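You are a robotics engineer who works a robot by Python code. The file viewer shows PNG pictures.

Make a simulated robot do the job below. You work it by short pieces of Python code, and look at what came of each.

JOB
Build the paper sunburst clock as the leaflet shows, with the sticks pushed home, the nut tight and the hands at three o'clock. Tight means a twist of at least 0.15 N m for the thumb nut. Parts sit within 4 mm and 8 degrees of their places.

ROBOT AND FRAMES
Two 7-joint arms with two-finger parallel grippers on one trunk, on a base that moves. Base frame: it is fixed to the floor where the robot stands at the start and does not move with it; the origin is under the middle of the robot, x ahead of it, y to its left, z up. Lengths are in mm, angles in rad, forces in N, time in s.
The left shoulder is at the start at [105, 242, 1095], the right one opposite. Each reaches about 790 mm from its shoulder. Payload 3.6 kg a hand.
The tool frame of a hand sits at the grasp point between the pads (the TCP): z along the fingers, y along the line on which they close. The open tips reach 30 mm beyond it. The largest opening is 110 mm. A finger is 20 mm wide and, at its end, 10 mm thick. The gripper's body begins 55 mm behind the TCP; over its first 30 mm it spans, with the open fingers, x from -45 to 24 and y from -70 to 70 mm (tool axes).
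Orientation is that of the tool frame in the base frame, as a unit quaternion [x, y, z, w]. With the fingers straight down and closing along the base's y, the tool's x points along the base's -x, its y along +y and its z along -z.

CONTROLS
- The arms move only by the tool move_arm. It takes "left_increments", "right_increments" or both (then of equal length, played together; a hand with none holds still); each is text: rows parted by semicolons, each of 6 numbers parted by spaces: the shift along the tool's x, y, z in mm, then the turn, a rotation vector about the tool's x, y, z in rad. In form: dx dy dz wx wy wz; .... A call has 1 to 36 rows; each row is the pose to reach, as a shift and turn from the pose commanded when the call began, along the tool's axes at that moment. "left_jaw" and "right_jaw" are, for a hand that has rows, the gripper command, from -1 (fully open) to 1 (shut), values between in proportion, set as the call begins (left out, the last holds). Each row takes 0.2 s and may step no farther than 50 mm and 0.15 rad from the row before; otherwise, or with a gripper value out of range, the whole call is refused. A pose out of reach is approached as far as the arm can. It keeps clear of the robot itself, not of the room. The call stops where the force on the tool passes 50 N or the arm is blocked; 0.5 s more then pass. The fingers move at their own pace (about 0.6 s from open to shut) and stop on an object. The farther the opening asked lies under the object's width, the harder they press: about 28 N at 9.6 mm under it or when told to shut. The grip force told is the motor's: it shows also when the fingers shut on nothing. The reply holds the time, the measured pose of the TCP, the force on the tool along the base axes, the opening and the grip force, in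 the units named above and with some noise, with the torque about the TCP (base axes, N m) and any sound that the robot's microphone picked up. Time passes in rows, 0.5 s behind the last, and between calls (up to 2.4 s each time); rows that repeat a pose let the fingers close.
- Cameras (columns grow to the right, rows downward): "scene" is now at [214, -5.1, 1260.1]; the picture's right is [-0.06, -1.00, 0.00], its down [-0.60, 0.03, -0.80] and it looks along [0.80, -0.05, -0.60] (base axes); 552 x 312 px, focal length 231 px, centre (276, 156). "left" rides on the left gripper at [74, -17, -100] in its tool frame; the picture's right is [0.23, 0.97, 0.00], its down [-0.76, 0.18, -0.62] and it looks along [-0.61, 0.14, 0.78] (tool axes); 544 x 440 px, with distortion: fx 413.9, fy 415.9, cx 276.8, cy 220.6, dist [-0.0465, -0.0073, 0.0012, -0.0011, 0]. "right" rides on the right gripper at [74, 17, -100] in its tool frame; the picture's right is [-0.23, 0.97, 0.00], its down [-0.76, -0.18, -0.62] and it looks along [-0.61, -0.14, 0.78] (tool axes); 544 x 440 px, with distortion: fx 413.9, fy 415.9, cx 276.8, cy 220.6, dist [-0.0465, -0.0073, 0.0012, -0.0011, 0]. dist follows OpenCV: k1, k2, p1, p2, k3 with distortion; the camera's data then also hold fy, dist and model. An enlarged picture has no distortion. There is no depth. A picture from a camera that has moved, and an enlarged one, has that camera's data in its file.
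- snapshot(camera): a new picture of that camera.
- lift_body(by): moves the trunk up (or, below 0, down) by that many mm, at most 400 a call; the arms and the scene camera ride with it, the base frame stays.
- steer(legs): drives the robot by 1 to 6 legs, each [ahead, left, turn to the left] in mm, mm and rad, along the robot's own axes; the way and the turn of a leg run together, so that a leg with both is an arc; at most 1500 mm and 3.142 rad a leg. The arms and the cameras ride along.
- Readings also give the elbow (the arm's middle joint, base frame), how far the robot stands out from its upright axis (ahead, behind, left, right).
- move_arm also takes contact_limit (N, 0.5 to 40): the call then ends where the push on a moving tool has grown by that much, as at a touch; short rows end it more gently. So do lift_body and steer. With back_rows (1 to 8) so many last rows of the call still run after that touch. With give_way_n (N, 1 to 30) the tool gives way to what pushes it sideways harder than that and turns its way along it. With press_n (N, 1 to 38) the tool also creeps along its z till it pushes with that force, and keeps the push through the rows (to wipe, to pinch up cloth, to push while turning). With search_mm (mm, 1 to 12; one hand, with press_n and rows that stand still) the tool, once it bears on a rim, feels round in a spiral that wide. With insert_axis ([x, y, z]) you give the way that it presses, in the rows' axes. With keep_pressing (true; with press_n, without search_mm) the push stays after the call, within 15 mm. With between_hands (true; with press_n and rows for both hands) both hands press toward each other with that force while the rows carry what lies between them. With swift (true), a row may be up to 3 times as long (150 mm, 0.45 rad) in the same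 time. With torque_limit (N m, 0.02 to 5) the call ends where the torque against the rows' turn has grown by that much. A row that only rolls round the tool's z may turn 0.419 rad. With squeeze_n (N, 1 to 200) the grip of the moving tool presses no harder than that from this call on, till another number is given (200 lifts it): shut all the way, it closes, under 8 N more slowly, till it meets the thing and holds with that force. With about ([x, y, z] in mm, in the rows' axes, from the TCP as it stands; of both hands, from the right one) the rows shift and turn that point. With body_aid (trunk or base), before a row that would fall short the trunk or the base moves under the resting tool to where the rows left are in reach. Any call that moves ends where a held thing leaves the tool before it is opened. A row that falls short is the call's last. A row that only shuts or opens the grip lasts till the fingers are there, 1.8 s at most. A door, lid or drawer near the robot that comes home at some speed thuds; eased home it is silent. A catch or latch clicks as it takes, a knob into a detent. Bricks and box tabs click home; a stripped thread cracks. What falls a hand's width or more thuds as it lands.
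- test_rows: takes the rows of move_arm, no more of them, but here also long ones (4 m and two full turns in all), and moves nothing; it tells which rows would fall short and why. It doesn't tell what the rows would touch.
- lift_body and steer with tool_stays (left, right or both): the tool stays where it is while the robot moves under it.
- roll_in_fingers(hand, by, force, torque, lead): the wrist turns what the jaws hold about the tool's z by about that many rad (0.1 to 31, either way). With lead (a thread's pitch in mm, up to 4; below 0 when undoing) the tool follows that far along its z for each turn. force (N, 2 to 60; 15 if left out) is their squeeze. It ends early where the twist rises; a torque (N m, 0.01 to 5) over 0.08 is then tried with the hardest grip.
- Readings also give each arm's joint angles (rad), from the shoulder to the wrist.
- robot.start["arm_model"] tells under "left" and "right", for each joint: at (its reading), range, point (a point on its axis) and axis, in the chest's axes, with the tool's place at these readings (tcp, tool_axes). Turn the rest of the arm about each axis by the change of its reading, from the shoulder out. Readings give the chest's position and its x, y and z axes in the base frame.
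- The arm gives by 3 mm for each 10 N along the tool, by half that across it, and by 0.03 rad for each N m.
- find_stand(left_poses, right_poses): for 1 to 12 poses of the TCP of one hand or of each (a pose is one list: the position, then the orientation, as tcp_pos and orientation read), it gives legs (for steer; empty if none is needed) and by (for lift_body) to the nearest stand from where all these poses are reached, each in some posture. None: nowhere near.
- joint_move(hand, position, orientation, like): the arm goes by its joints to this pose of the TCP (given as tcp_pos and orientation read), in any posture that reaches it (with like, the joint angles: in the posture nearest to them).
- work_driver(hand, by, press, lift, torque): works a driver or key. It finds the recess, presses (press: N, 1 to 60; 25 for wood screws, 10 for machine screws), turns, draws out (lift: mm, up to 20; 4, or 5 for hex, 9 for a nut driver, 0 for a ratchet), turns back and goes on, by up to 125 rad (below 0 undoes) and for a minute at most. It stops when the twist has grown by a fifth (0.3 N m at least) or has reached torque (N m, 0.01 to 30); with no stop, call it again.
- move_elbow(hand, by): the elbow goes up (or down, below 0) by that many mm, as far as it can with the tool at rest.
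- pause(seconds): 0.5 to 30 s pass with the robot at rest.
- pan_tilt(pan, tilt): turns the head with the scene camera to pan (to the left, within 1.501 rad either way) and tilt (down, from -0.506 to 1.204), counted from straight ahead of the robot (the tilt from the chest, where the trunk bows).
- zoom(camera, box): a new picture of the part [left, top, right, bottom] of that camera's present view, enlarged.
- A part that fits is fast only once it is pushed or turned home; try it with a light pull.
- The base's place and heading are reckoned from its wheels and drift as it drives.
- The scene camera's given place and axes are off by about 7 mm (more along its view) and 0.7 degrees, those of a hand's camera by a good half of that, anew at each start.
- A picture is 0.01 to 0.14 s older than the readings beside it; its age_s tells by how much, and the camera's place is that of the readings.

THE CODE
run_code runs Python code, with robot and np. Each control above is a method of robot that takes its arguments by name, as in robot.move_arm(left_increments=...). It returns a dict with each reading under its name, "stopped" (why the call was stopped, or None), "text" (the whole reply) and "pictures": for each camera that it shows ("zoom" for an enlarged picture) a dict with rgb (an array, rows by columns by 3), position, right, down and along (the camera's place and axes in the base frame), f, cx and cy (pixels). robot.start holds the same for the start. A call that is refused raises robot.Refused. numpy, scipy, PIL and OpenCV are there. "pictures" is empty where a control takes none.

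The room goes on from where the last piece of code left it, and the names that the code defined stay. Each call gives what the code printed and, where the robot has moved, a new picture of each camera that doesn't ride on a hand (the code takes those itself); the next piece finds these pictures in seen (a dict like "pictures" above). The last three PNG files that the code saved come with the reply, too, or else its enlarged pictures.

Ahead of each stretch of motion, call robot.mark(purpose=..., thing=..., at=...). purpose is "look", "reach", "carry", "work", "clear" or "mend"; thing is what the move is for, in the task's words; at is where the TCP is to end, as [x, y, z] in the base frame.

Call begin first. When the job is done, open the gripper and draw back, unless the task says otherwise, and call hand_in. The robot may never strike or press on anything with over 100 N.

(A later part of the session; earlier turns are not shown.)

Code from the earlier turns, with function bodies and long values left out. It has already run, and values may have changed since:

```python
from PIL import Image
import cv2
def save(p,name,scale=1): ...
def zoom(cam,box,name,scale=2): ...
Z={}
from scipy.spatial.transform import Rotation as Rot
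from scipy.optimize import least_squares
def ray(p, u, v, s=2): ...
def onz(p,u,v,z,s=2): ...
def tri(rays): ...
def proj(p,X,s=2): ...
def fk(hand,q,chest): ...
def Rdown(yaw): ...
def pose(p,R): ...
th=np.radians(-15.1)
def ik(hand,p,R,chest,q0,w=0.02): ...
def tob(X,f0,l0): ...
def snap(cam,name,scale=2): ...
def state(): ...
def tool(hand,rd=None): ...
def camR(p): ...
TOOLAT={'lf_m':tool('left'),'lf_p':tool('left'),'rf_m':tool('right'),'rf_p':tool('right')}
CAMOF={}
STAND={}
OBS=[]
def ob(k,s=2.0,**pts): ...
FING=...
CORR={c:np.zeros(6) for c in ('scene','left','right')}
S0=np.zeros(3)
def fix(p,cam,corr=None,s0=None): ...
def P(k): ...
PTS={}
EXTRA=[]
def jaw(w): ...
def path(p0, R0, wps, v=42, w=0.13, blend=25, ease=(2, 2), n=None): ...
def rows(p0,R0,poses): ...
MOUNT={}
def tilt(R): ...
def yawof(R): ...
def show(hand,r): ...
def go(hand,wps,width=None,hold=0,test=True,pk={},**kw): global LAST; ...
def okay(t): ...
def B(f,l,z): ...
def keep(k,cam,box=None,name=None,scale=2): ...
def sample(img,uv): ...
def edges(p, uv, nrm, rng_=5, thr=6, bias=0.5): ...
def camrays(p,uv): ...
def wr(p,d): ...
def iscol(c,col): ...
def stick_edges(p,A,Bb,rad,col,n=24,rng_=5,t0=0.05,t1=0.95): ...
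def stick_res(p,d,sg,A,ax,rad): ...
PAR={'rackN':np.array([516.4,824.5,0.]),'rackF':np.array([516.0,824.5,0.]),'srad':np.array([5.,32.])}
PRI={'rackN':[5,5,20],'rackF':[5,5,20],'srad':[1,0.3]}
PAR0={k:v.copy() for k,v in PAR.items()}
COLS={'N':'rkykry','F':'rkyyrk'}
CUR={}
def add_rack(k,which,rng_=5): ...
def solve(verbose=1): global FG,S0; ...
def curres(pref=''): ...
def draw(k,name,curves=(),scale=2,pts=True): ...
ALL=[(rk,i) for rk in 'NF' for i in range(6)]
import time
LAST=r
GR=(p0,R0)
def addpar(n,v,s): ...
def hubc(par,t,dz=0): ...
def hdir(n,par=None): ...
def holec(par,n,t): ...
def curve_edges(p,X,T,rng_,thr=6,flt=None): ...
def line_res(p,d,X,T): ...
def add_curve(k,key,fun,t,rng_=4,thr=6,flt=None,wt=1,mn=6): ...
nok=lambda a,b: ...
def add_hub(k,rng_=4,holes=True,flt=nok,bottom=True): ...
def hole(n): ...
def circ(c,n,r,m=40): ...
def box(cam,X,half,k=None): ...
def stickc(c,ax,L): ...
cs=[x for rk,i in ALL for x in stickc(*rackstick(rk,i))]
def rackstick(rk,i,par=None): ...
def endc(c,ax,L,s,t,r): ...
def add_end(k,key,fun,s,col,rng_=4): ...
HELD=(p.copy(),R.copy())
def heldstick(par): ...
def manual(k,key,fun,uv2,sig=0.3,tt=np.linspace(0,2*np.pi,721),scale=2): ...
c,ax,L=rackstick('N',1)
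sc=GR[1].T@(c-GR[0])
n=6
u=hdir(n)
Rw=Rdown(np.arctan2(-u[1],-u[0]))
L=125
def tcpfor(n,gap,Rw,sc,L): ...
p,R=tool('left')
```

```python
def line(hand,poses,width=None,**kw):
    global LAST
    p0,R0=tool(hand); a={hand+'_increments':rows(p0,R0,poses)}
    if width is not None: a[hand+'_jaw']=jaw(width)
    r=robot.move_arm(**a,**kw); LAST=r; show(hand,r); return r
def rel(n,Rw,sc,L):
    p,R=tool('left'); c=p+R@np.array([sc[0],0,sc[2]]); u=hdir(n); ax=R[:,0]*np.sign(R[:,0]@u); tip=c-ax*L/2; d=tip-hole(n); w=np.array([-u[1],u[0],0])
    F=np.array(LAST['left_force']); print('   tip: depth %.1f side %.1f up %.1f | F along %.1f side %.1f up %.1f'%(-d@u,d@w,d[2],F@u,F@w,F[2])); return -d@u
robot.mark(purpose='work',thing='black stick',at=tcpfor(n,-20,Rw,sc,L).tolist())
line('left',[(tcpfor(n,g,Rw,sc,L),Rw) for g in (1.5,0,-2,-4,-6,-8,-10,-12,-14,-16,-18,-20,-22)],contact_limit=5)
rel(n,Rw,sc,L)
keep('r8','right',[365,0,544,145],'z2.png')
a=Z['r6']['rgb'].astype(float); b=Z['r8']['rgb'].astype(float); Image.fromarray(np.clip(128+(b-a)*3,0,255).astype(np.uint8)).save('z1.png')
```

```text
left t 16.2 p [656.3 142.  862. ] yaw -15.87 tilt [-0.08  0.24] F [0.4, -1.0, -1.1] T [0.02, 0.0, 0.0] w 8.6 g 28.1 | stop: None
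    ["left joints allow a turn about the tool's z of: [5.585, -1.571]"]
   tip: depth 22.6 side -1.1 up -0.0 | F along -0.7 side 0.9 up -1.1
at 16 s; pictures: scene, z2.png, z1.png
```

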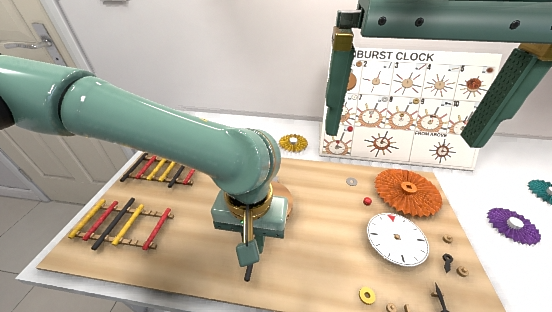

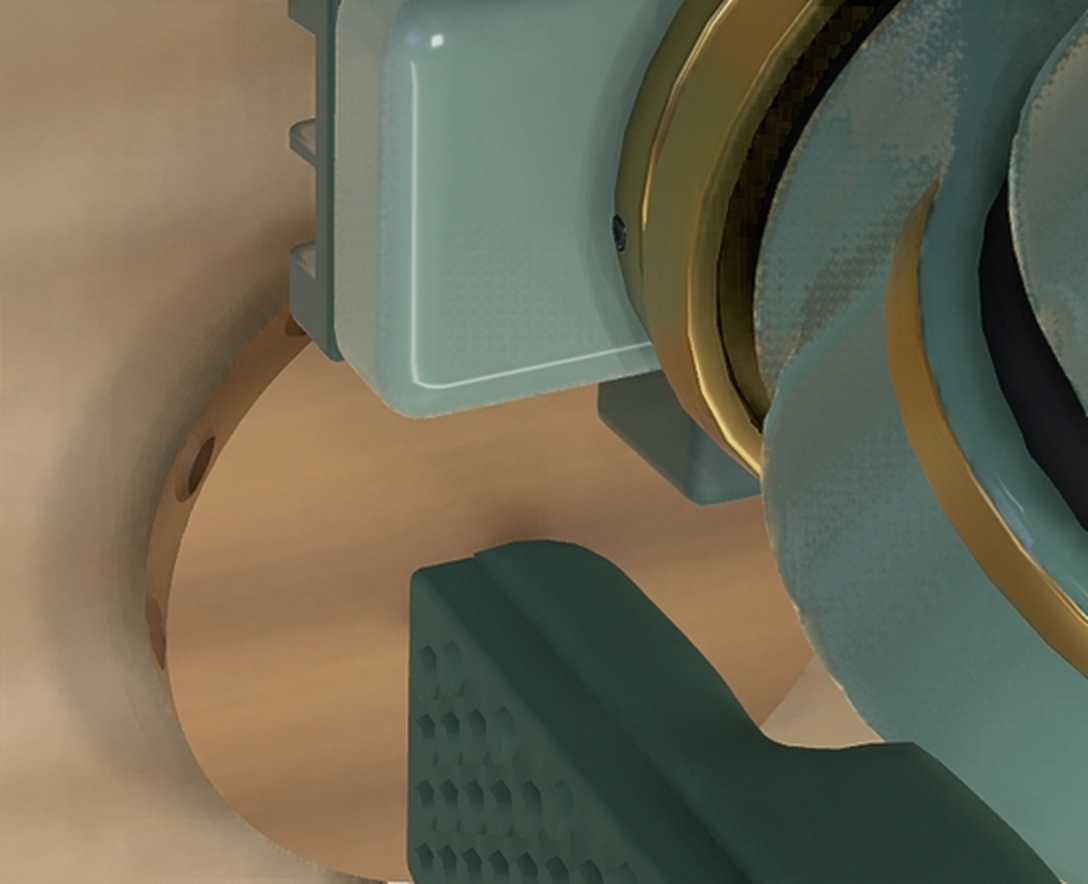

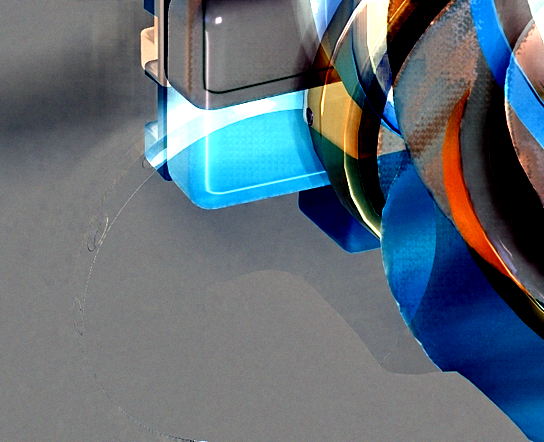

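```python
p,R=tool('left')
robot.mark(purpose='work',thing='black stick',at=(p-u*10).tolist())
line('left',[(p-u*d,R) for d in (2,4,6,8,10,12,14,16)],contact_limit=6)
rel(n,Rw,sc,L)
keep('r9','right',[365,0,544,145])
a=Z['r6']['rgb'].astype(float); b=Z['r9']['rgb'].astype(float); Image.fromarray(np.clip(128+(b-a)*3,0,255).astype(np.uint8)).save('z1.png')
keep('l9','left',[100,0,440,275],'z2.png');
```

```text
left t 17.9 p [660.3 139.3 863.1] yaw -15.87 tilt [-0.08  0.24] F [-2.0, 1.0, 0.2] T [0.03, 0.03, 0.02] w 8.6 g 28.2 | stop: stopped in row 6 (left hand): the force on the tool changed by as much as was asked; the commanded pose now lies on the row's line, as far along as the tool got
    ["left joints allow a turn about the tool's z of: [5.585, -1.571]", "stopped in row 6 (left hand): the force on the tool changed by as much as was asked; the commanded pose now lies on the row's line, as far along as the tool got"]
   tip: depth 27.1 side 0.4 up 1.1 | F along 2.2 side -0.4 up 0.2
at 18 s; pictures: scene, z1.png, z2.png
```

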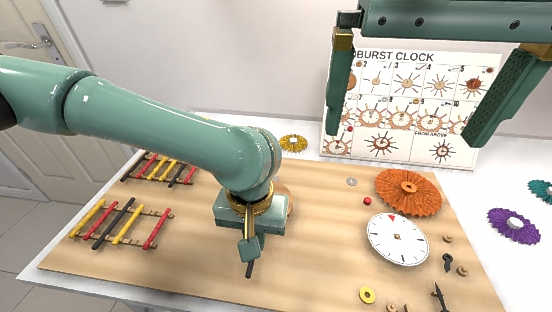

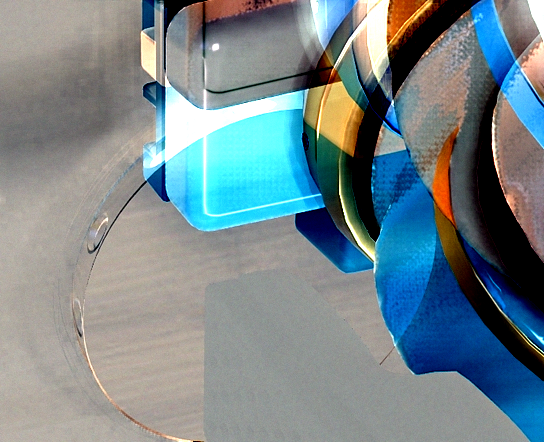

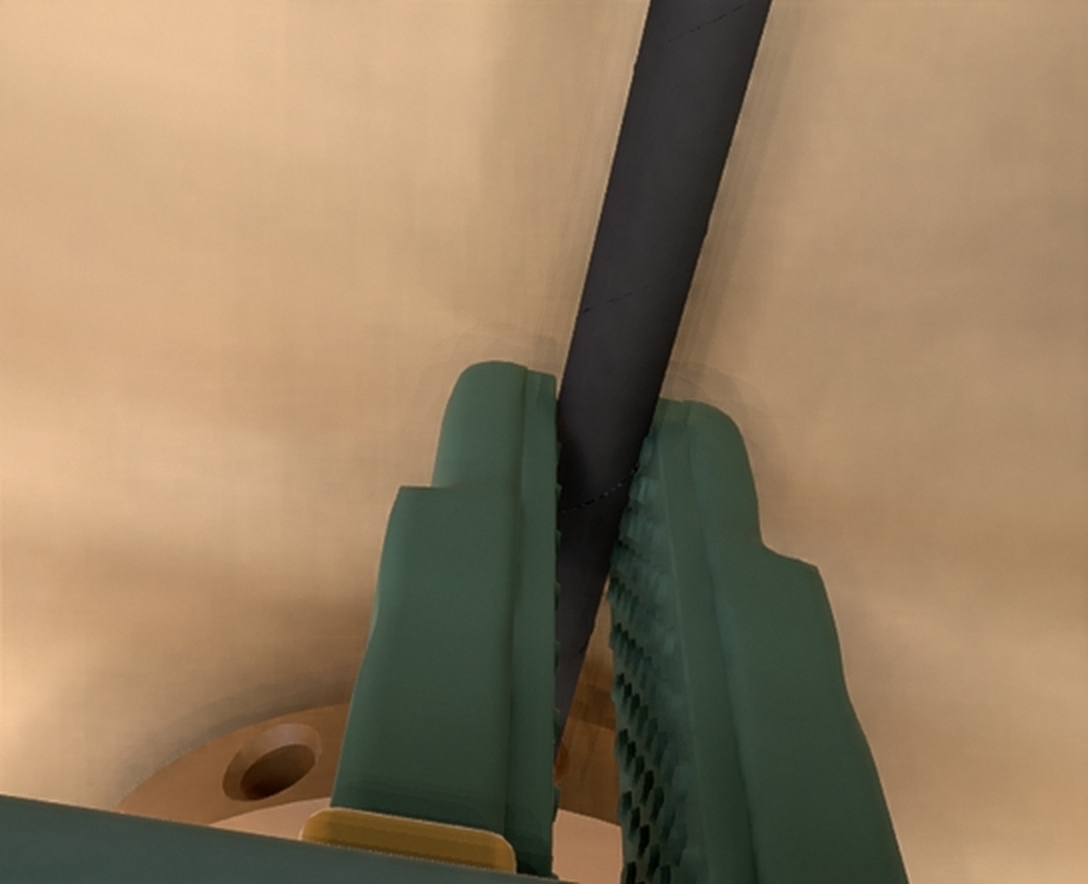

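```python
p,R=tool('left'); axis=[float(x) for x in R.T@(-u)]
r=robot.move_arm(left_increments='; '.join(['0 0 0 0 0 0']*6),press_n=14,insert_axis=axis,keep_pressing=True); LAST=r; show('left',r); rel(n,Rw,sc,L)
keep('r10','right',[365,0,544,145])
a=Z['r6']['rgb'].astype(float); b=Z['r10']['rgb'].astype(float); Image.fromarray(np.clip(128+(b-a)*3,0,255).astype(np.uint8)).save('z1.png')
keep('l10','left',[100,0,440,275],'z2.png');
```

```text
left t 19.4 p [663.4 138.6 861.6] yaw -15.87 tilt [-0.03  0.58] F [-7.8, 0.8, 0.6] T [0.05, 0.11, -0.01] w 8.6 g 27.5 | stop: None
    ["left joints allow a turn about the tool's z of: [5.585, -1.571]"]
   tip: depth 30.2 side 0.3 up -0.8 | F along 7.7 side 1.3 up 0.6
at 20 s; pictures: scene, z1.png, z2.png
```

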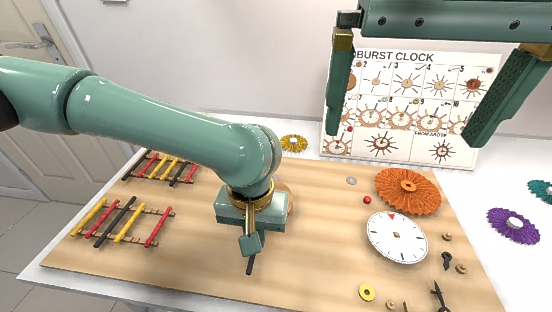

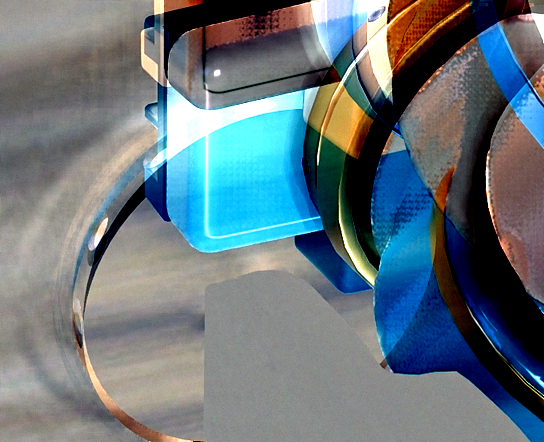

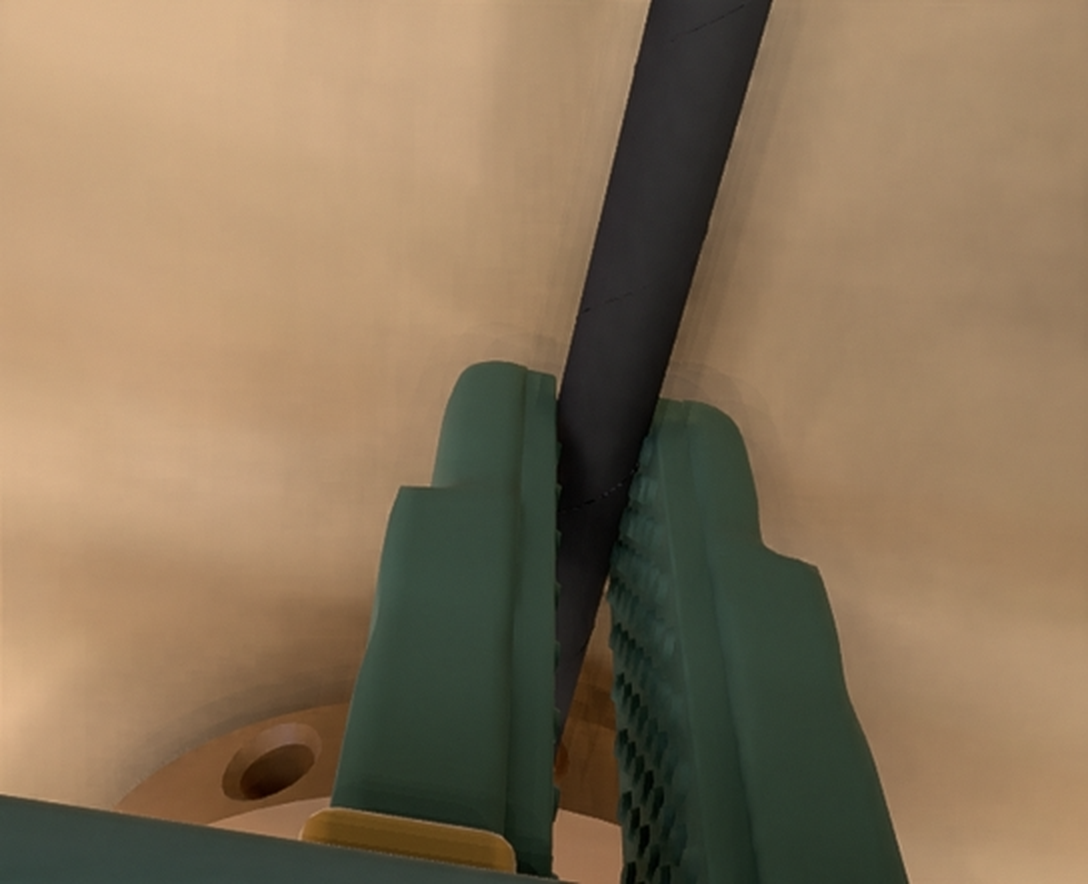

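```python
keep('s10_parts','scene',[330,160,520,312])
a=Z['s1_parts']['rgb'].astype(float); b=Z['s10_parts']['rgb'].astype(float); Image.fromarray(np.clip(128+(b-a)*2,0,255).astype(np.uint8)).resize((1104,624)).save('z1.png')
print(Z['s1_parts']['position'],Z['s10_parts']['position'],Z['s1_parts']['along'].tolist(),Z['s10_parts']['along'].tolist())
print(Z['r6']['position'],Z['r10']['position'],Z['r6']['along'].tolist(),Z['r10']['along'].tolist())
keep('r10f','right')
a=Z['r1']['rgb'].astype(float); b=Z['r10f']['rgb'].astype(float); Image.fromarray(np.clip(128+(b-a)*2,0,255).astype(np.uint8)).resize((1088,880)).save('z2.png')
print(LAST['text'])
```

```text
[ 427.2  132.  1254.6] [ 427.   131.8 1253. ] [0.7592, -0.0857, -0.6452] [0.7598, -0.0858, -0.6444]
[ 525.1   32.5 1253.6] [ 523.4   31.6 1253.8] [0.5487, -0.2945, -0.7825] [0.5484, -0.2922, -0.7835]
time_s: 19.4
left_tcp_pos: [663.4, 138.6, 861.6]
left_orientation: [0.138, 0.99, -0.001, -0.005]
left_force: [-7.8, 0.8, 0.6]
left_mean force: [-7.9, 2.72, 1.02]
left_still pressing with: 14
left_wrist_torque: [0.05, 0.11, -0.01]
left_grip_width: 8.6
left_grasp_force: 27.5
left_joint angles: [2.023, 0.449, -1.941, 2.002, 2.07, -1.471, 1.913]
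left_elbow: [692.6, 412.1, 1145.3]
right_tcp_pos: [591.2, -3.3, 1152.4]
right_orientation: [0.13, 0.991, 0.0, 0.0]
right_force: [0.2, 0.1, 0.6]
right_mean force: [0.01, 0.18, 0.0]
right_wrist_torque: [0.02, -0.01, 0.03]
right_grip_width: 109.9
right_grasp_force: 0.0
right_joint angles: [2.524, 0.438, -1.592, 1.777, -1.6, 2.11, -2.485]
right_elbow: [447.9, -244.4, 1286.4]
left joints allow a turn about the tool's z of: [5.585, -1.571]
trunk travel left (down, up): [-211.0, 552.0]
robot x, y, heading: [218.6, 175.2, -0.263]
stands out: [496.0, 323.0, 420.0, 405.0]
chest position: [304.4, 151.3, 1097.2]
chest axes: [[0.9381, -0.2514, -0.2384], [0.2588, 0.9659, 0.0], [0.2302, -0.0617, 0.9712]]
head pan, tilt: [0.15, 0.7]
at 20 s; pictures: z1.png, z2.png
```

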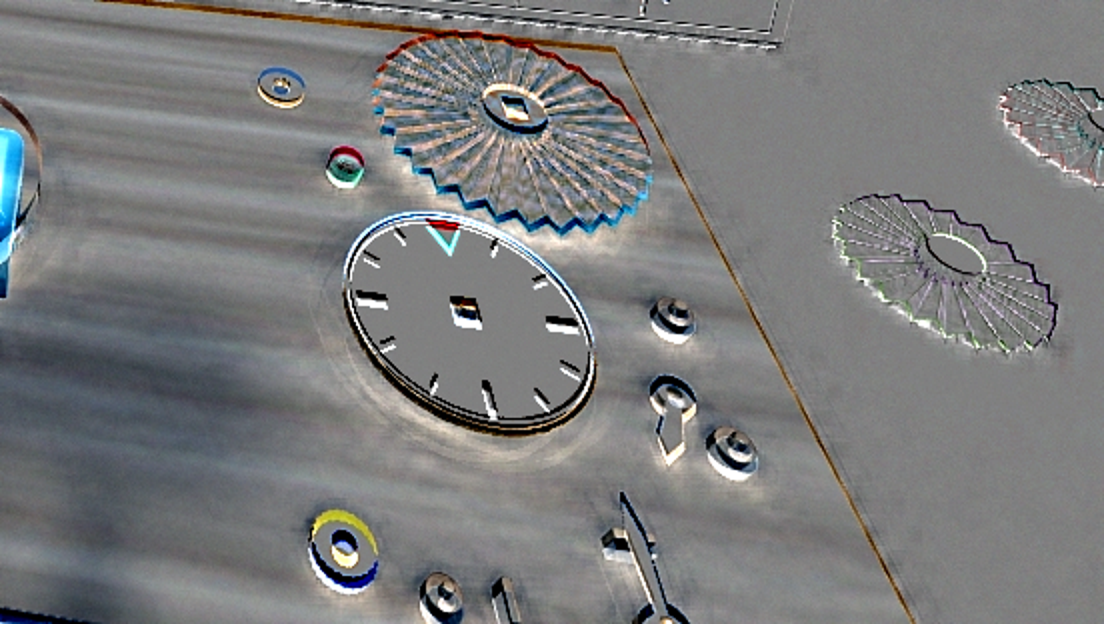

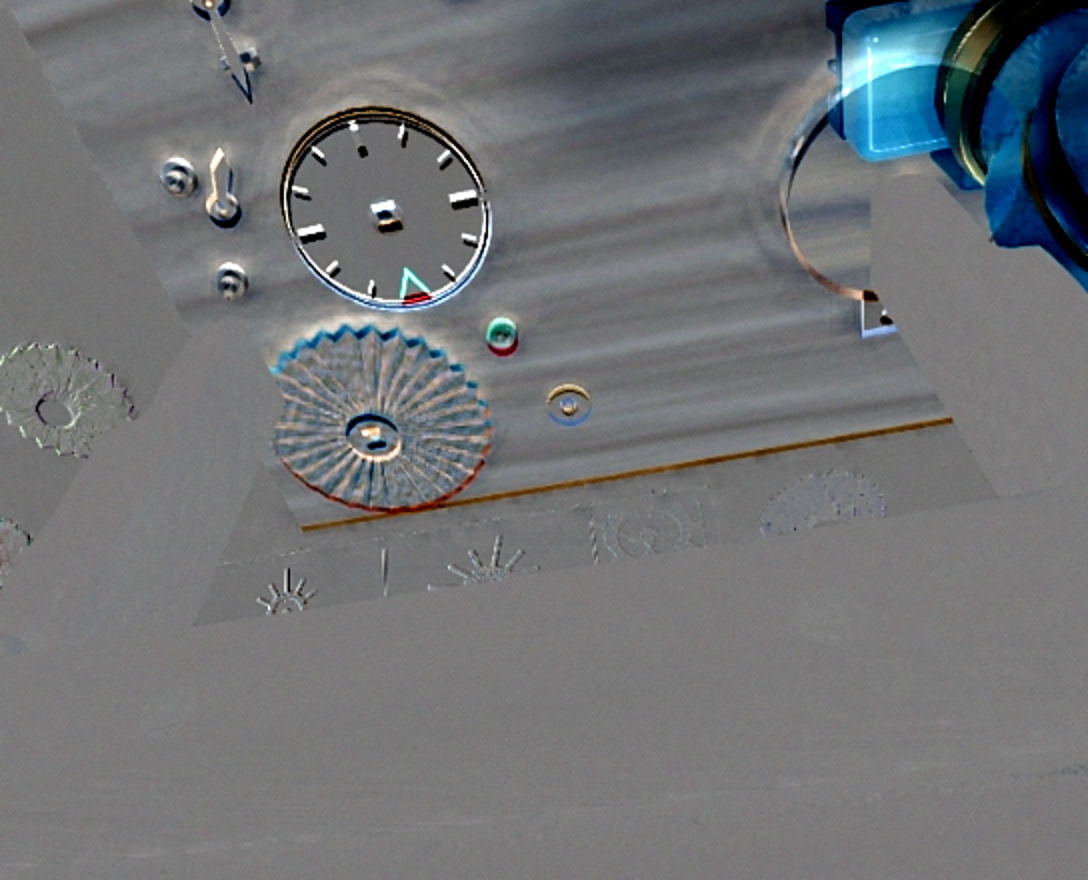

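```python
robot.mark(purpose='work',thing='black stick',at=LAST['left_tcp_pos'])
r=robot.move_arm(left_increments='; '.join(['0 0 0 0 0 0']*5),press_n=3.5,insert_axis=[-x for x in axis]); LAST=r; show('left',r); rel(n,Rw,sc,L); print(r.get('left_mean force'))
keep('l11','left',[100,0,440,275],'z2.png');
keep('r11f','right')
a=Z['r1']['rgb'].astype(float); b=Z['r11f']['rgb'].astype(float); Image.fromarray(np.clip(128+(b-a)*2,0,255).astype(np.uint8)).resize((1088,880)).save('z1.png')
```

```text
left t 21.0 p [660.2 139.4 862. ] yaw -15.63 tilt [0.02 0.11] F [0.0, 0.3, 0.1] T [0.0, 0.01, 0.05] w 8.6 g 28.1 | stop: None
    ["left joints allow a turn about the tool's z of: [5.585, -1.571]"]
   tip: depth 27.0 side 0.1 up 0.1 | F along 0.1 side -0.3 up 0.1
[-0.51, 0.21, -0.4]
at 21 s; pictures: scene, z2.png, z1.png
```

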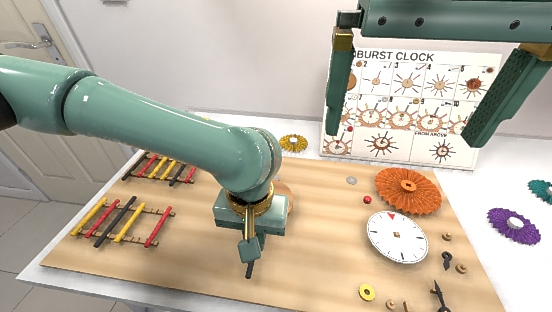

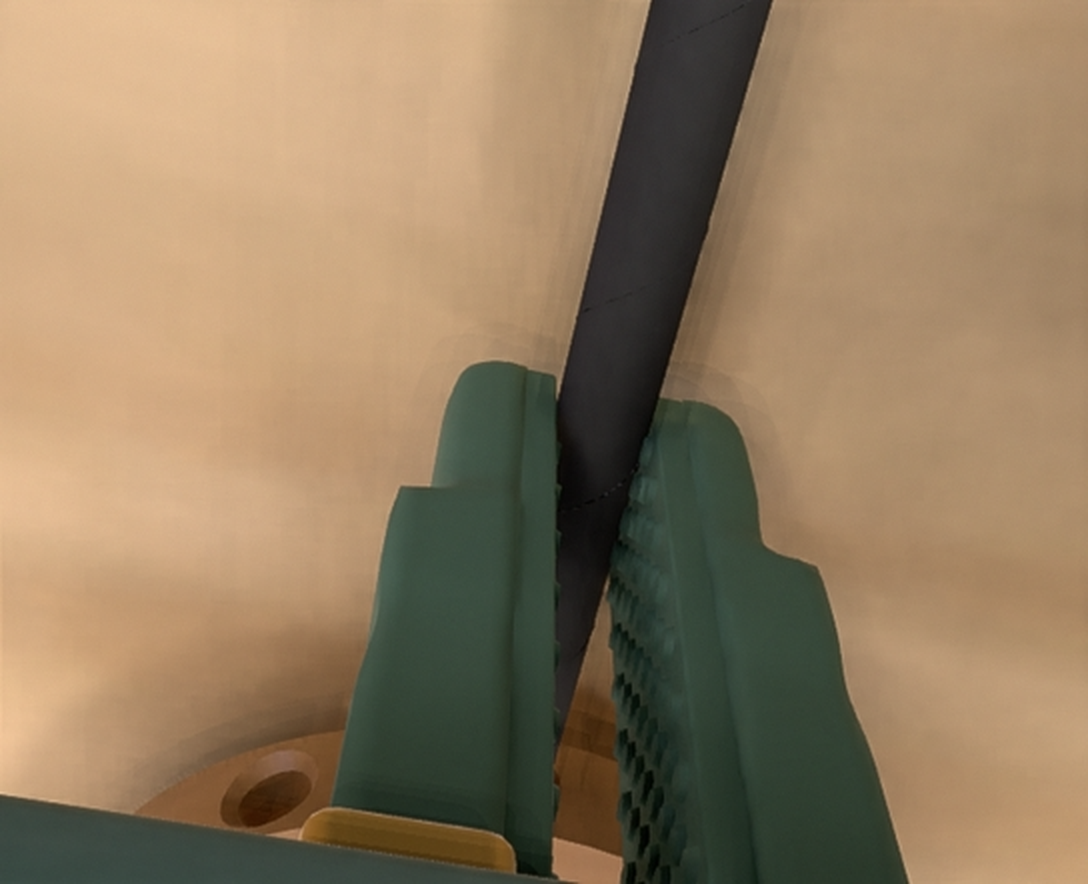

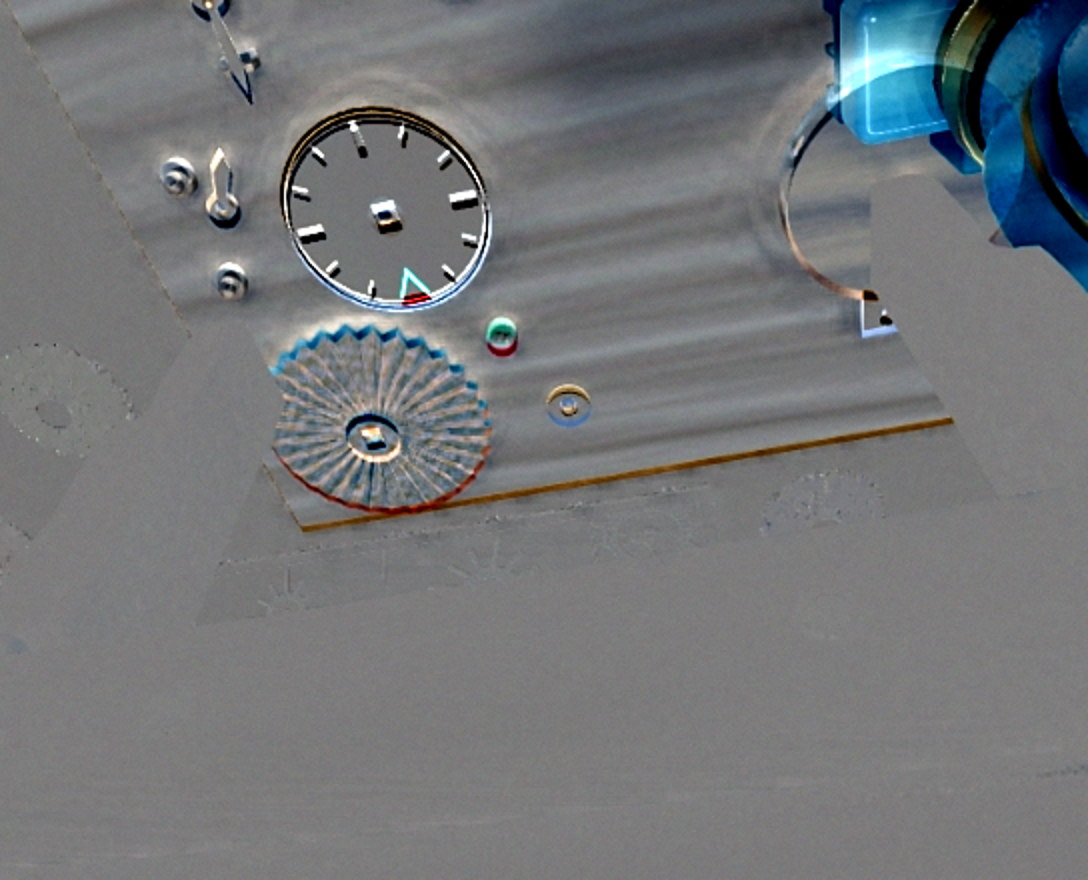

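```python
def fit_hub(keys,x0=None,free=(0,1,3),rng_=(8,4,3),holes=True,flt=None,verbose=True):
    # the hub's present pose from these pictures, cameras held as calibrated
    par={k:v.copy() for k,v in PAR.items()}
    if x0 is not None: par['hub']=np.array(x0,float)
    wood=lambda c:(c[:,0]>c[:,1]+8)&(c[:,0]<1.9*c[:,1])&(c[:,2]>0.42*c[:,1])
    flt=flt or (lambda a,b:wood(a)&wood(b)); free=list(free); b=par['hub'].copy()
    for rg in rng_:
        it=[]
        for k in keys:
            p=P(k); v=p['position'][:2]-par['hub'][:2]; a=np.arctan2(v[1],v[0]); half=np.arccos(min(1,60/np.linalg.norm(v)))
            cs=[(hubc,np.linspace(0,2*np.pi,180,endpoint=False))]
            if half>0.9: cs.append((lambda par,t:hubc(par,t,-18),a+np.linspace(-half+0.5,half-0.5,40)))
            for h in range(12):
                uu=hdir(h,par); d=p['position']-(np.r_[par['hub'][:2],par['hub'][2]-9]+60*uu); d/=np.linalg.norm(d)
                if holes and h not in DONE and d@uu>0.33: cs.append((lambda par,t,h=h:holec(par,h,t),np.linspace(0,2*np.pi,24,endpoint=False)))
            for f,t in cs:
                X,T=f(par,t); e,ok=curve_edges(p,X,T,rg,5,flt)
                if ok.sum()>5: it.append((k,p,f,t[ok],camrays(p,e[ok]),e[ok]))
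        def res(x):
            par['hub'][free]=x
            return np.concatenate([line_res(p,d,*f(par,t)) for k,p,f,t,d,e in it]+[(x-b[free])*np.array([.05,.05,.05,.03,1])[free]])
        s=least_squares(res,par['hub'][free].copy(),loss='cauchy',f_scale=0.1*rg); par['hub'][free]=s.x
    if verbose: print('hub',par['hub'],'n',len(s.fun),'med|r| %.2f'%np.median(np.abs(s.fun)))
    return par['hub'].copy()
DONE={6}
HUB0=PAR['hub'].copy(); print(HUB0)
h8=fit_hub(['r8'],free=(0,1)); h9=fit_hub(['r9'],free=(0,1)); h9l=fit_hub(['l9'],h9,free=(0,1))
g4=HUB0+np.r_[-4*u[:2],0,0,0]
h10=fit_hub(['r10'],g4,free=(0,1)); h10l=fit_hub(['l10'],g4,free=(0,1))
keep('r11','right',[365,0,544,145]); h11=fit_hub(['r11'],g4,free=(0,1)); h11l=fit_hub(['l11'],g4,free=(0,1))
for k,h in (('l9',h9l),('l10',h10l),('l11',h11l)):
    p,R=TOOLAT[k]; tip=p+R@np.array([sc[0]-62.5,0,sc[2]]); print(k,'depth',60-(tip[:2]-h[:2])@u[:2])
for nme in ('nut','peg1','washer','dialc','minpeg','bFR','bFL'): print(nme,tob(PTS[nme],0,0))
print(tob(np.r_[HUB0[:3]],0,0))
```

```text
[752.89 113.66 847.48  -5.06  59.98]
hub [752.9  113.74 847.48  -5.06  59.98] n 105 med|r| 0.05
hub [753.68 113.3  847.48  -5.06  59.98] n 100 med|r| 0.04
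hub [752.49 113.93 847.48  -5.06  59.98] n 33 med|r| 0.03
hub [756.36 112.15 847.48  -5.06  59.98] n 91 med|r| 0.04
hub [757.52 112.59 847.48  -5.06  59.98] n 32 med|r| 0.03
hub [757.69 109.86 847.48  -5.06  59.98] n 95 med|r| 0.05
hub [756.28 112.45 847.48  -5.06  59.98] n 28 med|r| 0.03
l9 depth 27.59978487022513
l10 depth 25.42750514386193
l11 depth 23.46904685847688
nut [549.65 105.85 819.01]
peg1 [536.99  70.31 824.07]
washer [816.36 104.44 813.35]
dialc [656.18  39.4  836.41]
minpeg [536.11  -9.96 824.97]
bFR [ 885.51 -116.36  809.96]
bFL [888.77 704.17 809.96]
[697.28 305.87 847.48]
at 21 s; pictures: 094_zoom.png
```

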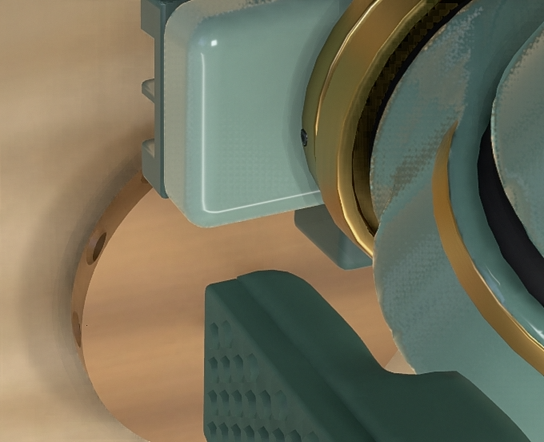

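```python
for k in ('r1','r6','r7','r8','r9','r10','r10f','r11f','r11'):
    print(k,Z[k]['position'],np.round(Rot.from_matrix(camR(Z[k])@camR(Z['r1']).T).as_rotvec()*1000,1),TOOLAT.get(k,[0])[0])
for k in ('l5','l6','l9','l10','l11'):
    p,R=TOOLAT[k]; Rt=camR(Z[k])@MOUNT['left'].T
    print(k,p,Z[k]['position']-Rt@np.array([74.3,-17.2,-100]),np.round(Rot.from_matrix(Rt@R.T).as_rotvec()*1000,1))
def shift(a,b,bx):
    A=cv2.cvtColor(a['rgb'][bx[1]:bx[3],bx[0]:bx[2]].astype(np.uint8),cv2.COLOR_RGB2GRAY).astype(np.float32); Bq=cv2.cvtColor(b['rgb'][bx[1]:bx[3],bx[0]:bx[2]].astype(np.uint8),cv2.COLOR_RGB2GRAY).astype(np.float32)
    W=np.eye(2,3,dtype=np.float32); _,W=cv2.findTransformECC(A,Bq,W,cv2.MOTION_TRANSLATION,(3,100,1e-6),None,3); return W[:,2]
for k in ('r10f','r11f'):
    for bx,z in (([2,168,55,212],812),([378,232,445,255],812)):
        X=onz(P('r1'),(bx[0]+bx[2])/2,(bx[1]+bx[3])/2,z,1); print(k,'seen',shift(Z['r1'],Z[k],bx),'by readings',proj(P(k),X,1)[0]-proj(P('r1'),X,1)[0])
```

```text
r1 [ 525.1   32.6 1253.6] [0. 0. 0.] 0
r6 [ 525.1   32.5 1253.6] [ 0.1 -0.1  0. ] [ 592.4   -3.2 1152.7]
r7 [ 525.1   32.5 1253.6] [ 0.1 -0.1  0. ] [ 592.4   -3.2 1152.7]
r8 [ 525.3   32.5 1253.6] [ 0.1  0.1 -0. ] [ 592.5   -3.2 1152.6]
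r9 [ 524.9   32.6 1253.7] [ 0.1 -0.1 -0.1] [ 592.2   -3.1 1152.7]
r10 [ 523.4   31.6 1253.8] [2.5 0.5 0.8] [ 591.2   -3.3 1152.4]
r10f [ 523.4   31.7 1253.8] [2.5 0.5 0.8] [ 591.2   -3.3 1152.4]
r11f [ 525.2   31.1 1254.1] [-0.1  0.7 -1.1] [ 593.8   -3.2 1153.4]
r11 [ 525.2   31.1 1254.1] [-0.1  0.7 -1.1] [ 593.8   -3.2 1153.4]
l5 [626.8 148.5 924.5] [626.81 147.38 924.8 ] [ 1.5  3.6 -2.2]
l6 [631.8 145.4 863.1] [631.34 146.99 862.76] [ 0.3  4.3 -3.3]
l9 [660.3 139.3 863.1] [659.38 139.72 861.45] [0.8 1.7 2.1]
l10 [663.4 138.6 861.6] [664.46 138.68 861.99] [ 0.5  1.9 -0.4]
l11 [660.2 139.4 862. ] [658.5  139.72 861.64] [-1.   2.8 -3.5]
r10f seen [0.54 0.19] by readings [0.46 1.36]
r10f seen [-0.03 -0.02] by readings [0.03 1.04]
r11f seen [ 0.03 -0.01] by readings [ 1.43 -0.32]
r11f seen [ 0. -0.] by readings [ 1.38 -0.48]
at 21 s; pictures: none, as the robot has not moved
```

```python
MP={'left':np.array([74.,-17.36,-100]),'right':np.array([74.,17.36,-100])}
def ptool(p,cam):
    R=camR(p)@MOUNT[cam].T; return np.array(p['position'])-R@MP[cam],R
for k in Z:
    if CAMOF[k]!='scene': TOOLAT[k]=ptool(Z[k],CAMOF[k])
VIEW={}; VN={}
def viewof(k):
    if k not in VIEW:
        for j in VIEW:
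            if CAMOF[j]==CAMOF[k] and np.linalg.norm(Z[j]['position']-Z[k]['position'])<0.35 and np.abs(camR(Z[j])-camR(Z[k])).max()<4e-4: VIEW[k]=VIEW[j]; break
        else: VIEW[k]=k
    return VIEW[k]
def nz(p,vn):
    q=dict(p); q['position']=p['position']+vn[:3]; R=Rot.from_rotvec(vn[3:]/1000).as_matrix()@np.array([p['right'],p['down'],p['along']]).T; q['right'],q['down'],q['along']=R.T; return q
def P(k): return nz(fix(Z[k],CAMOF[k],None,S0 if STAND[k]==0 else None),VN.get(viewof(k),np.zeros(6)))
def solve(verbose=1,nfev=10):
    global S0,FG
    cnt={}
    for o in OBS: cnt[o[1]]=cnt.get(o[1],0)+1
    names=sorted(n for n in cnt if cnt[n]>1); obs=[o for o in OBS if o[1] in names]
    for n in names:
        if n not in PTS: PTS[n]=tri([ray(P(o[0]),o[2],o[3]) for o in obs if o[1]==n])[0]
    keys=sorted({o[0] for o in obs}|{c[0] for c in CUR.values()}); vs=sorted({viewof(k) for k in keys})
    blocks=[('c',c,CORR[c]) for c in CORR]+[('s','s0',S0),('s','fg',FG)]+[('p',n,PTS[n]) for n in names]+[('q',k,PAR[k]) for k in PAR]+[('v',v,VN.get(v,np.zeros(6))) for v in vs]
    sz=np.cumsum([0]+[len(b[2]) for b in blocks]); x0=np.concatenate([b[2] for b in blocks]).astype(float)
    byk={k:([o[1] for o in obs if o[0]==k],np.array([o[2:] for o in obs if o[0]==k])) for k in keys}
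    order=[o for k in keys for o in obs if o[0]==k]; curk={k:[c for c in CUR.values() if c[0]==k] for k in keys}
    def un(x):
        d={t:{} for t in 'cspqv'}
        for i,b in enumerate(blocks): d[b[0]][b[1]]=x[sz[i]:sz[i+1]]
        return d
    cache={}; c2={}
    def res(x):
        d=un(x); c,s0,fg,pts,par=d['c'],d['s']['s0'],d['s']['fg'],d['p'],d['q']; r=[]; r2=[]; pb=np.concatenate(list(par.values())).tobytes()
        for k in keys:
            key=(k,c[CAMOF[k]].tobytes(),s0.tobytes() if STAND[k]==0 else 0,d['v'][VIEW[k]].tobytes())
            if key not in cache: cache[key]=nz(fix(Z[k],CAMOF[k],c,s0 if STAND[k]==0 else None),d['v'][VIEW[k]])
            pc=cache[key]
            if byk[k][0]: r.append(((proj(pc,np.array([pts[n] for n in byk[k][0]]))-byk[k][1][:,:2])/byk[k][1][:,2:]).ravel())
            if curk[k]:
                if (key,pb) not in c2:
                    es=[(f(pc,par),sig) for _,f,sig,_ in curk[k]]; c2[(key,pb)]=np.concatenate([e/np.sqrt(1+np.abs(e)/0.5)/sig for e,sig in es])
                r2.append(c2[(key,pb)])
        key=('f',c['left'].tobytes(),c['right'].tobytes(),fg.tobytes())
        if key not in cache: cache[key]=np.concatenate([(proj(fix(Z[k],CAMOF[k],c),TOOLAT[k][0]+TOOLAT[k][1]@(fg*[sx,sy,1]),1)[0]-[u_,v_])/3 for k,sx,sy,u_,v_ in FING])
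        r.append(cache[key])
        r+= [c['scene']/[5,5,8,8,8,8],c['left']/[3,3,4,5,5,5],c['right']/[3,3,4,5,5,5],s0/[4,4,6],(fg-[10,55.7,30])/[0.5,0.7,0.4]]
        for k in par: r.append((par[k]-PAR0[k])/PRI[k])
        for v in vs: r.append(d['v'][v]/[.7,.7,.7,1.8,1.8,1.8])
        al={**pts,**par}
        for e in EXTRA: r.append(np.atleast_1d(e(al,None)))
        return np.concatenate(r+r2)
    s=least_squares(res,x0,loss='soft_l1',f_scale=2,x_scale='jac',max_nfev=nfev,ftol=1e-5)
    d=un(s.x); CORR.update(d['c']); S0=d['s']['s0']; FG=d['s']['fg']; PTS.update(d['p']); PAR.update(d['q']); VN.update(d['v'])
    e=un(np.sqrt(np.diag(np.linalg.inv(s.jac.T@s.jac))))
    if verbose:
        for k in CORR: print(k,CORR[k],'+-',e['c'][k])
        print('S0',S0,'FG',FG,'cost %.1f'%s.cost,len(s.fun))
        for k in PAR: print(k,PAR[k],'+-',e['q'][k])
        if verbose>1:
            for n in names: print(n,PTS[n],e['p'][n])
            for v in vs: print(v,VN[v])
        for o,q in zip(order,s.fun[:2*len(obs)].reshape(-1,2)):
            if np.linalg.norm(q)>2.5: print('bad',o,q)
for key in [k for k in CUR if 'held' in k]: CUR.pop(key)
EXTRA.append(lambda p,pc:np.array([p['bFL'][2]-p['bFR'][2]])/0.2)
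t0=time.time(); solve(2); print(time.time()-t0)
HUB0=PAR['hub'].copy()
for k,g in (('l9',HUB0),('l10',g4),('l11',g4)):
    h=fit_hub([k],np.r_[g[:2],HUB0[2:]],free=(0,1)); p,R=TOOLAT[k]; tip=p+R@np.array([sc[0]-62.5,0,sc[2]]); print(k,'depth',60-(tip[:2]-h[:2])@u[:2],'side',np.cross(u[:2],tip[:2]-h[:2]),'z',tip[2]-h[2]+9)
```

```text
scene [ 4.06  1.5   8.4  -5.17  2.33  1.41] +- [1.04 1.28 1.46 2.26 2.04 1.86]
left [-1.6   4.36  5.46 -4.83 -5.05  8.04] +- [0.43 0.52 1.35 2.67 2.46 1.5 ]
right [ 0.33  2.64  0.56 -2.91 -0.12 -1.62] +- [0.4  0.49 1.39 2.42 2.27 1.42]
S0 [1.19 1.03 0.39] FG [ 9.78 56.09 30.  ] cost 47.1 3918
rackN [516.69 824.72  -3.65] +- [0.41 1.3  2.06]
rackF [516.11 824.72  -3.7 ] +- [0.54 1.3  2.5 ]
srad [ 4.92 32.  ] +- [0.04 0.02]
hub [752.32 114.2  847.49  -5.81  60.01] +- [0.99 0.5  1.51 4.47 0.1 ]
hole [ 9.    4.95  1.8  18.  ] +- [0.1  0.16 0.19 0.18]
sf [612.58 782.58 124.66  94.8    3.84] +- [0.8  0.92 0.44 0.34 0.25]
bFL [1040.87  448.44  810.2 ] [1.91 0.92 2.01]
bFR [ 823.8  -343.41  810.21] [1.9  1.74 2.01]
dialc [ 642.86 -132.93  836.52] [1.14 0.84 1.77]
hourhole [ 601.39 -219.51  817.27] [1.18 1.09 1.88]
minpeg [ 513.78 -149.28  825.04] [1.43 0.99 2.45]
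mintip [ 560.85 -162.34  824.8 ] [1.07 0.92 1.78]
nut [557.34 -40.74 818.77] [1.09 0.68 1.92]
peg1 [535.78 -71.86 823.83] [1.08 0.74 1.94]
peg2 [ 637.75 -245.96  823.67] [1.29 1.25 2.01]
peg3 [ 575.19 -228.29  824.49] [1.15 1.13 1.87]
ros [ 764.59 -229.7   833.53] [1.6  1.25 1.97]
shaft [752.32 114.21 892.9 ] [1.01 0.52 1.52]
tabH [835.17  91.46 828.56] [2.47 0.64 2.48]
tabL [846.94 104.52 829.28] [2.6  0.66 2.54]
tabR [838.97  73.56 829.34] [1.87 0.62 2.14]
tri0 [ 674.86 -141.74  836.71] [1.17 0.88 1.77]
triL [ 693.56 -137.9   836.32] [1.22 0.88 1.79]
triR [ 689.11 -154.75  836.37] [1.22 0.92 1.8 ]
washer [ 814.81 -111.9   813.34] [1.84 0.99 2.19]
l1_far [-0.13  0.03  0.48 -0.01 -0.33 -0.62]
l2 [ 0.21 -0.02 -0.57 -0.4   0.21  0.28]
l3 [-0.03 -0.12  0.16  0.08 -0.26  0.11]
l4 [ 0.11  0.03  0.04  0.03 -0.11 -0.05]
l5 [ 0.07  0.18  0.02  0.17 -0.06  0.23]
r1_a [-0.2  -0.06 -0.14 -0.49  0.3   0.44]
r_dial [ 0.02  0.02  0.06 -0.11 -0.16  0.04]
s1_hub [ 0.   -0.09 -0.01  0.33  0.44 -0.08]
s_all [ 0.02  0.01 -0.05 -0.31 -0.2  -0.08]
9.523214101791382
hub [751.99 114.33 847.49  -5.81  60.01] n 33 med|r| 0.02
l9 depth 26.840009748946372 side 0.380372437791598 z -0.7034670776052963
hub [757.03 112.98 847.49  -5.81  60.01] n 32 med|r| 0.04
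l10 depth 26.660481384019327 side 0.25979040969131795 z -0.5365422530953765
hub [755.78 112.85 847.49  -5.81  60.01] n 28 med|r| 0.03
l11 depth 21.97167769877136 side 0.27819781758831397 z -0.4383175112303661
at 21 s; pictures: none, as the robot has not moved
```

```python
from scipy.spatial import cKDTree
def boxpts(lo,hi,st=9):
    g=[np.linspace(a,b,max(2,int((b-a)/st)+1)) for a,b in zip(lo,hi)]; X=np.stack(np.meshgrid(*g,indexing='ij'),-1).reshape(-1,3)
    return X[np.any(np.isclose(X,lo)|np.isclose(X,hi),axis=1)]
def cyl(a,b,r,st=12):
    n=np.linalg.norm(b-a); return np.vstack([circ(a+(b-a)*t,b-a,r,24) for t in np.linspace(0,1,int(n/st)+2)])
def gcloud(hand,w=10):
    s=-1 if hand=='left' else 1
    return np.vstack([boxpts([-11,-w/2-11,5],[11,w/2+11,30],5),boxpts([-12,-w/2-18,-55],[12,w/2+18,5]),boxpts([-45,-72,-120],[30,72,-55]),cyl(np.array([0,0,-120.]),np.array([0,0,-250.]),52),boxpts(np.array([86,20*s,-115])-22,np.array([86,20*s,-115])+22)])
def chest(): return (LAST['chest position'],LAST['chest axes'])
def armcloud(hand,p,R,w=10):
    q,e,m=ik(hand,p,R,chest(),np.array(LAST[hand+'_joint angles'])); pts=fk(hand,q,chest())[2]
    return np.vstack([gcloud(hand,w)@R.T+p,cyl(pts[5],pts[3],52,20),cyl(pts[3],pts[1],60,30)]),q,e,m
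HUB=np.r_[HUB0[:2]-4.6*u[:2],HUB0[2:]]; hb=np.r_[HUB[:2],0]
def dirb(deg): a=th+np.radians(deg); return np.array([np.cos(a),np.sin(a),0])
LC={}
for n_,yw in [(0,0),(1,-30),(2,-60),(3,-90),(4,-120),(4,60),(5,-150),(5,30),(6,0),(7,-30)]:
    R=Rdown(th+np.radians(yw)); cl=[]
    for rr,dz in ((113,0),(113,60),(78,0)):
        c,q,e,m=armcloud('left',hb+dirb(-30*n_)*rr+[0,0,862+dz],R,20); cl.append(c)
    LC[(n_,yw)]=cKDTree(np.vstack(cl)); print(n_,yw,q,round(e,2),round(m,2))
LC['now']=cKDTree(armcloud('left',*tool('left'))[0])
for ang,rr,lean,yw in [(-135,205,25,45),(-135,195,30,45),(-135,200,30,30),(-130,200,30,30),(-125,200,30,20),(-125,195,30,0),(-135,200,30,-45),(-135,225,10,30)]:
    tip=hb+dirb(ang)*rr+[0,0,810]; R=Rot.from_rotvec(np.cross([0,0,1],dirb(ang))*np.radians(lean)).as_matrix()@Rdown(th+np.radians(yw)); p=tip-R[:,2]*30+[0,0,5]
    c,q,e,m=armcloud('right',p,R,10)
    print(ang,rr,lean,yw,tob(tip,0,0)[:2],q,round(e,2),round(m,2),{k:int(t.query(c)[0].min()) for k,t in LC.items()})
```

```text
0 0 [ 1.87  0.24 -1.83  1.17  2.22 -1.64  1.4 ] 0.0 0.64
1 -30 [ 1.82  0.16 -1.74  1.15  2.17 -1.71  0.98] 0.0 0.56
2 -60 [ 1.8   0.14 -1.7   1.25  2.14 -1.74  0.59] 0.0 0.54
3 -90 [ 1.77  0.17 -1.65  1.43  2.1  -1.79  0.24] 0.0 0.58
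4 -120 [ 1.73  0.25 -1.6   1.64  2.08 -1.84 -0.12] 0.0 0.65
4 60 [ 2.19  0.1  -2.17  1.64  2.3  -1.2   2.68] 0.0 0.32
5 -150 [ 1.68  0.36 -1.55  1.82  2.07 -1.92 -0.54] 0.0 0.69
5 30 [ 2.08  0.28 -2.01  1.82  2.13 -1.38  2.36] 0.0 0.56
6 0 [ 2.01  0.44 -1.94  1.94  2.07 -1.48  1.88] 0.0 0.57
7 -30 [ 1.95  0.58 -1.87  1.96  2.06 -1.57  1.3 ] 0.0 0.55
-135 205 25 45 [556.24 161.26] [ 1.82  0.64 -1.92  2.46 -2.64  1.38 -2.33] 0.0 0.06 {(0, 0): 155, (1, -30): 143, (2, -60): 102, (3, -90): 38, (4, -120): 29, (4, 60): 6, (5, -150): 29, (5, 30): 2, (6, 0): 48, (7, -30): 102, 'now': 57}
-135 195 30 45 [563.31 168.33] [ 1.85  0.63 -1.99  2.47 -2.76  1.3  -2.22] 0.0 0.04 {(0, 0): 154, (1, -30): 141, (2, -60): 101, (3, -90): 36, (4, -120): 27, (4, 60): 8, (5, -150): 27, (5, 30): 3, (6, 0): 47, (7, -30): 101, 'now': 56}
-135 200 30 30 [559.78 164.8 ] [ 1.8   0.66 -1.95  2.49 -2.78  1.34 -2.01] 0.0 0.03 {(0, 0): 154, (1, -30): 150, (2, -60): 121, (3, -90): 53, (4, -120): 23, (4, 60): 25, (5, -150): 37, (5, 30): 2, (6, 0): 37, (7, -30): 95, 'now': 48}
-130 200 30 30 [572.64 153.01] [ 1.84  0.74 -1.98  2.45 -2.66  1.18 -2.05] 0.0 0.06 {(0, 0): 148, (1, -30): 144, (2, -60): 114, (3, -90): 47, (4, -120): 19, (4, 60): 18, (5, -150): 31, (5, 30): 1, (6, 0): 39, (7, -30): 100, 'now': 46}
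-125 200 30 20 [586.48 142.39] [ 1.76  0.83 -1.87  2.4  -2.53  1.13 -2.05] 0.0 0.12 {(0, 0): 130, (1, -30): 133, (2, -60): 100, (3, -90): 37, (4, -120): 13, (4, 60): 8, (5, -150): 14, (5, 30): 6, (6, 0): 52, (7, -30): 99, 'now': 52}
-125 195 30 0 [589.35 146.48] [ 1.93  0.76 -2.06  2.38 -2.51  1.   -1.54] 0.0 0.13 {(0, 0): 115, (1, -30): 112, (2, -60): 78, (3, -90): 24, (4, -120): 6, (4, 60): 3, (5, -150): 2, (5, 30): 4, (6, 0): 56, (7, -30): 92, 'now': 58}
-135 200 30 -45 [559.78 164.8 ] [ 1.63  0.7  -1.78  2.49 -2.81  1.47 -0.86] 0.0 0.03 {(0, 0): 132, (1, -30): 124, (2, -60): 90, (3, -90): 23, (4, -120): 9, (4, 60): 7, (5, -150): 9, (5, 30): 1, (6, 0): 34, (7, -30): 94, 'now': 39}
-135 225 10 30 [542.1  147.12] [ 1.87  0.56 -1.87  2.35 -2.32  1.5  -2.25] 0.0 0.16 {(0, 0): 146, (1, -30): 141, (2, -60): 115, (3, -90): 47, (4, -120): 16, (4, 60): 5, (5, -150): 30, (5, 30): 3, (6, 0): 28, (7, -30): 85, 'now': 39}
at 21 s; pictures: none, as the robot has not moved
```

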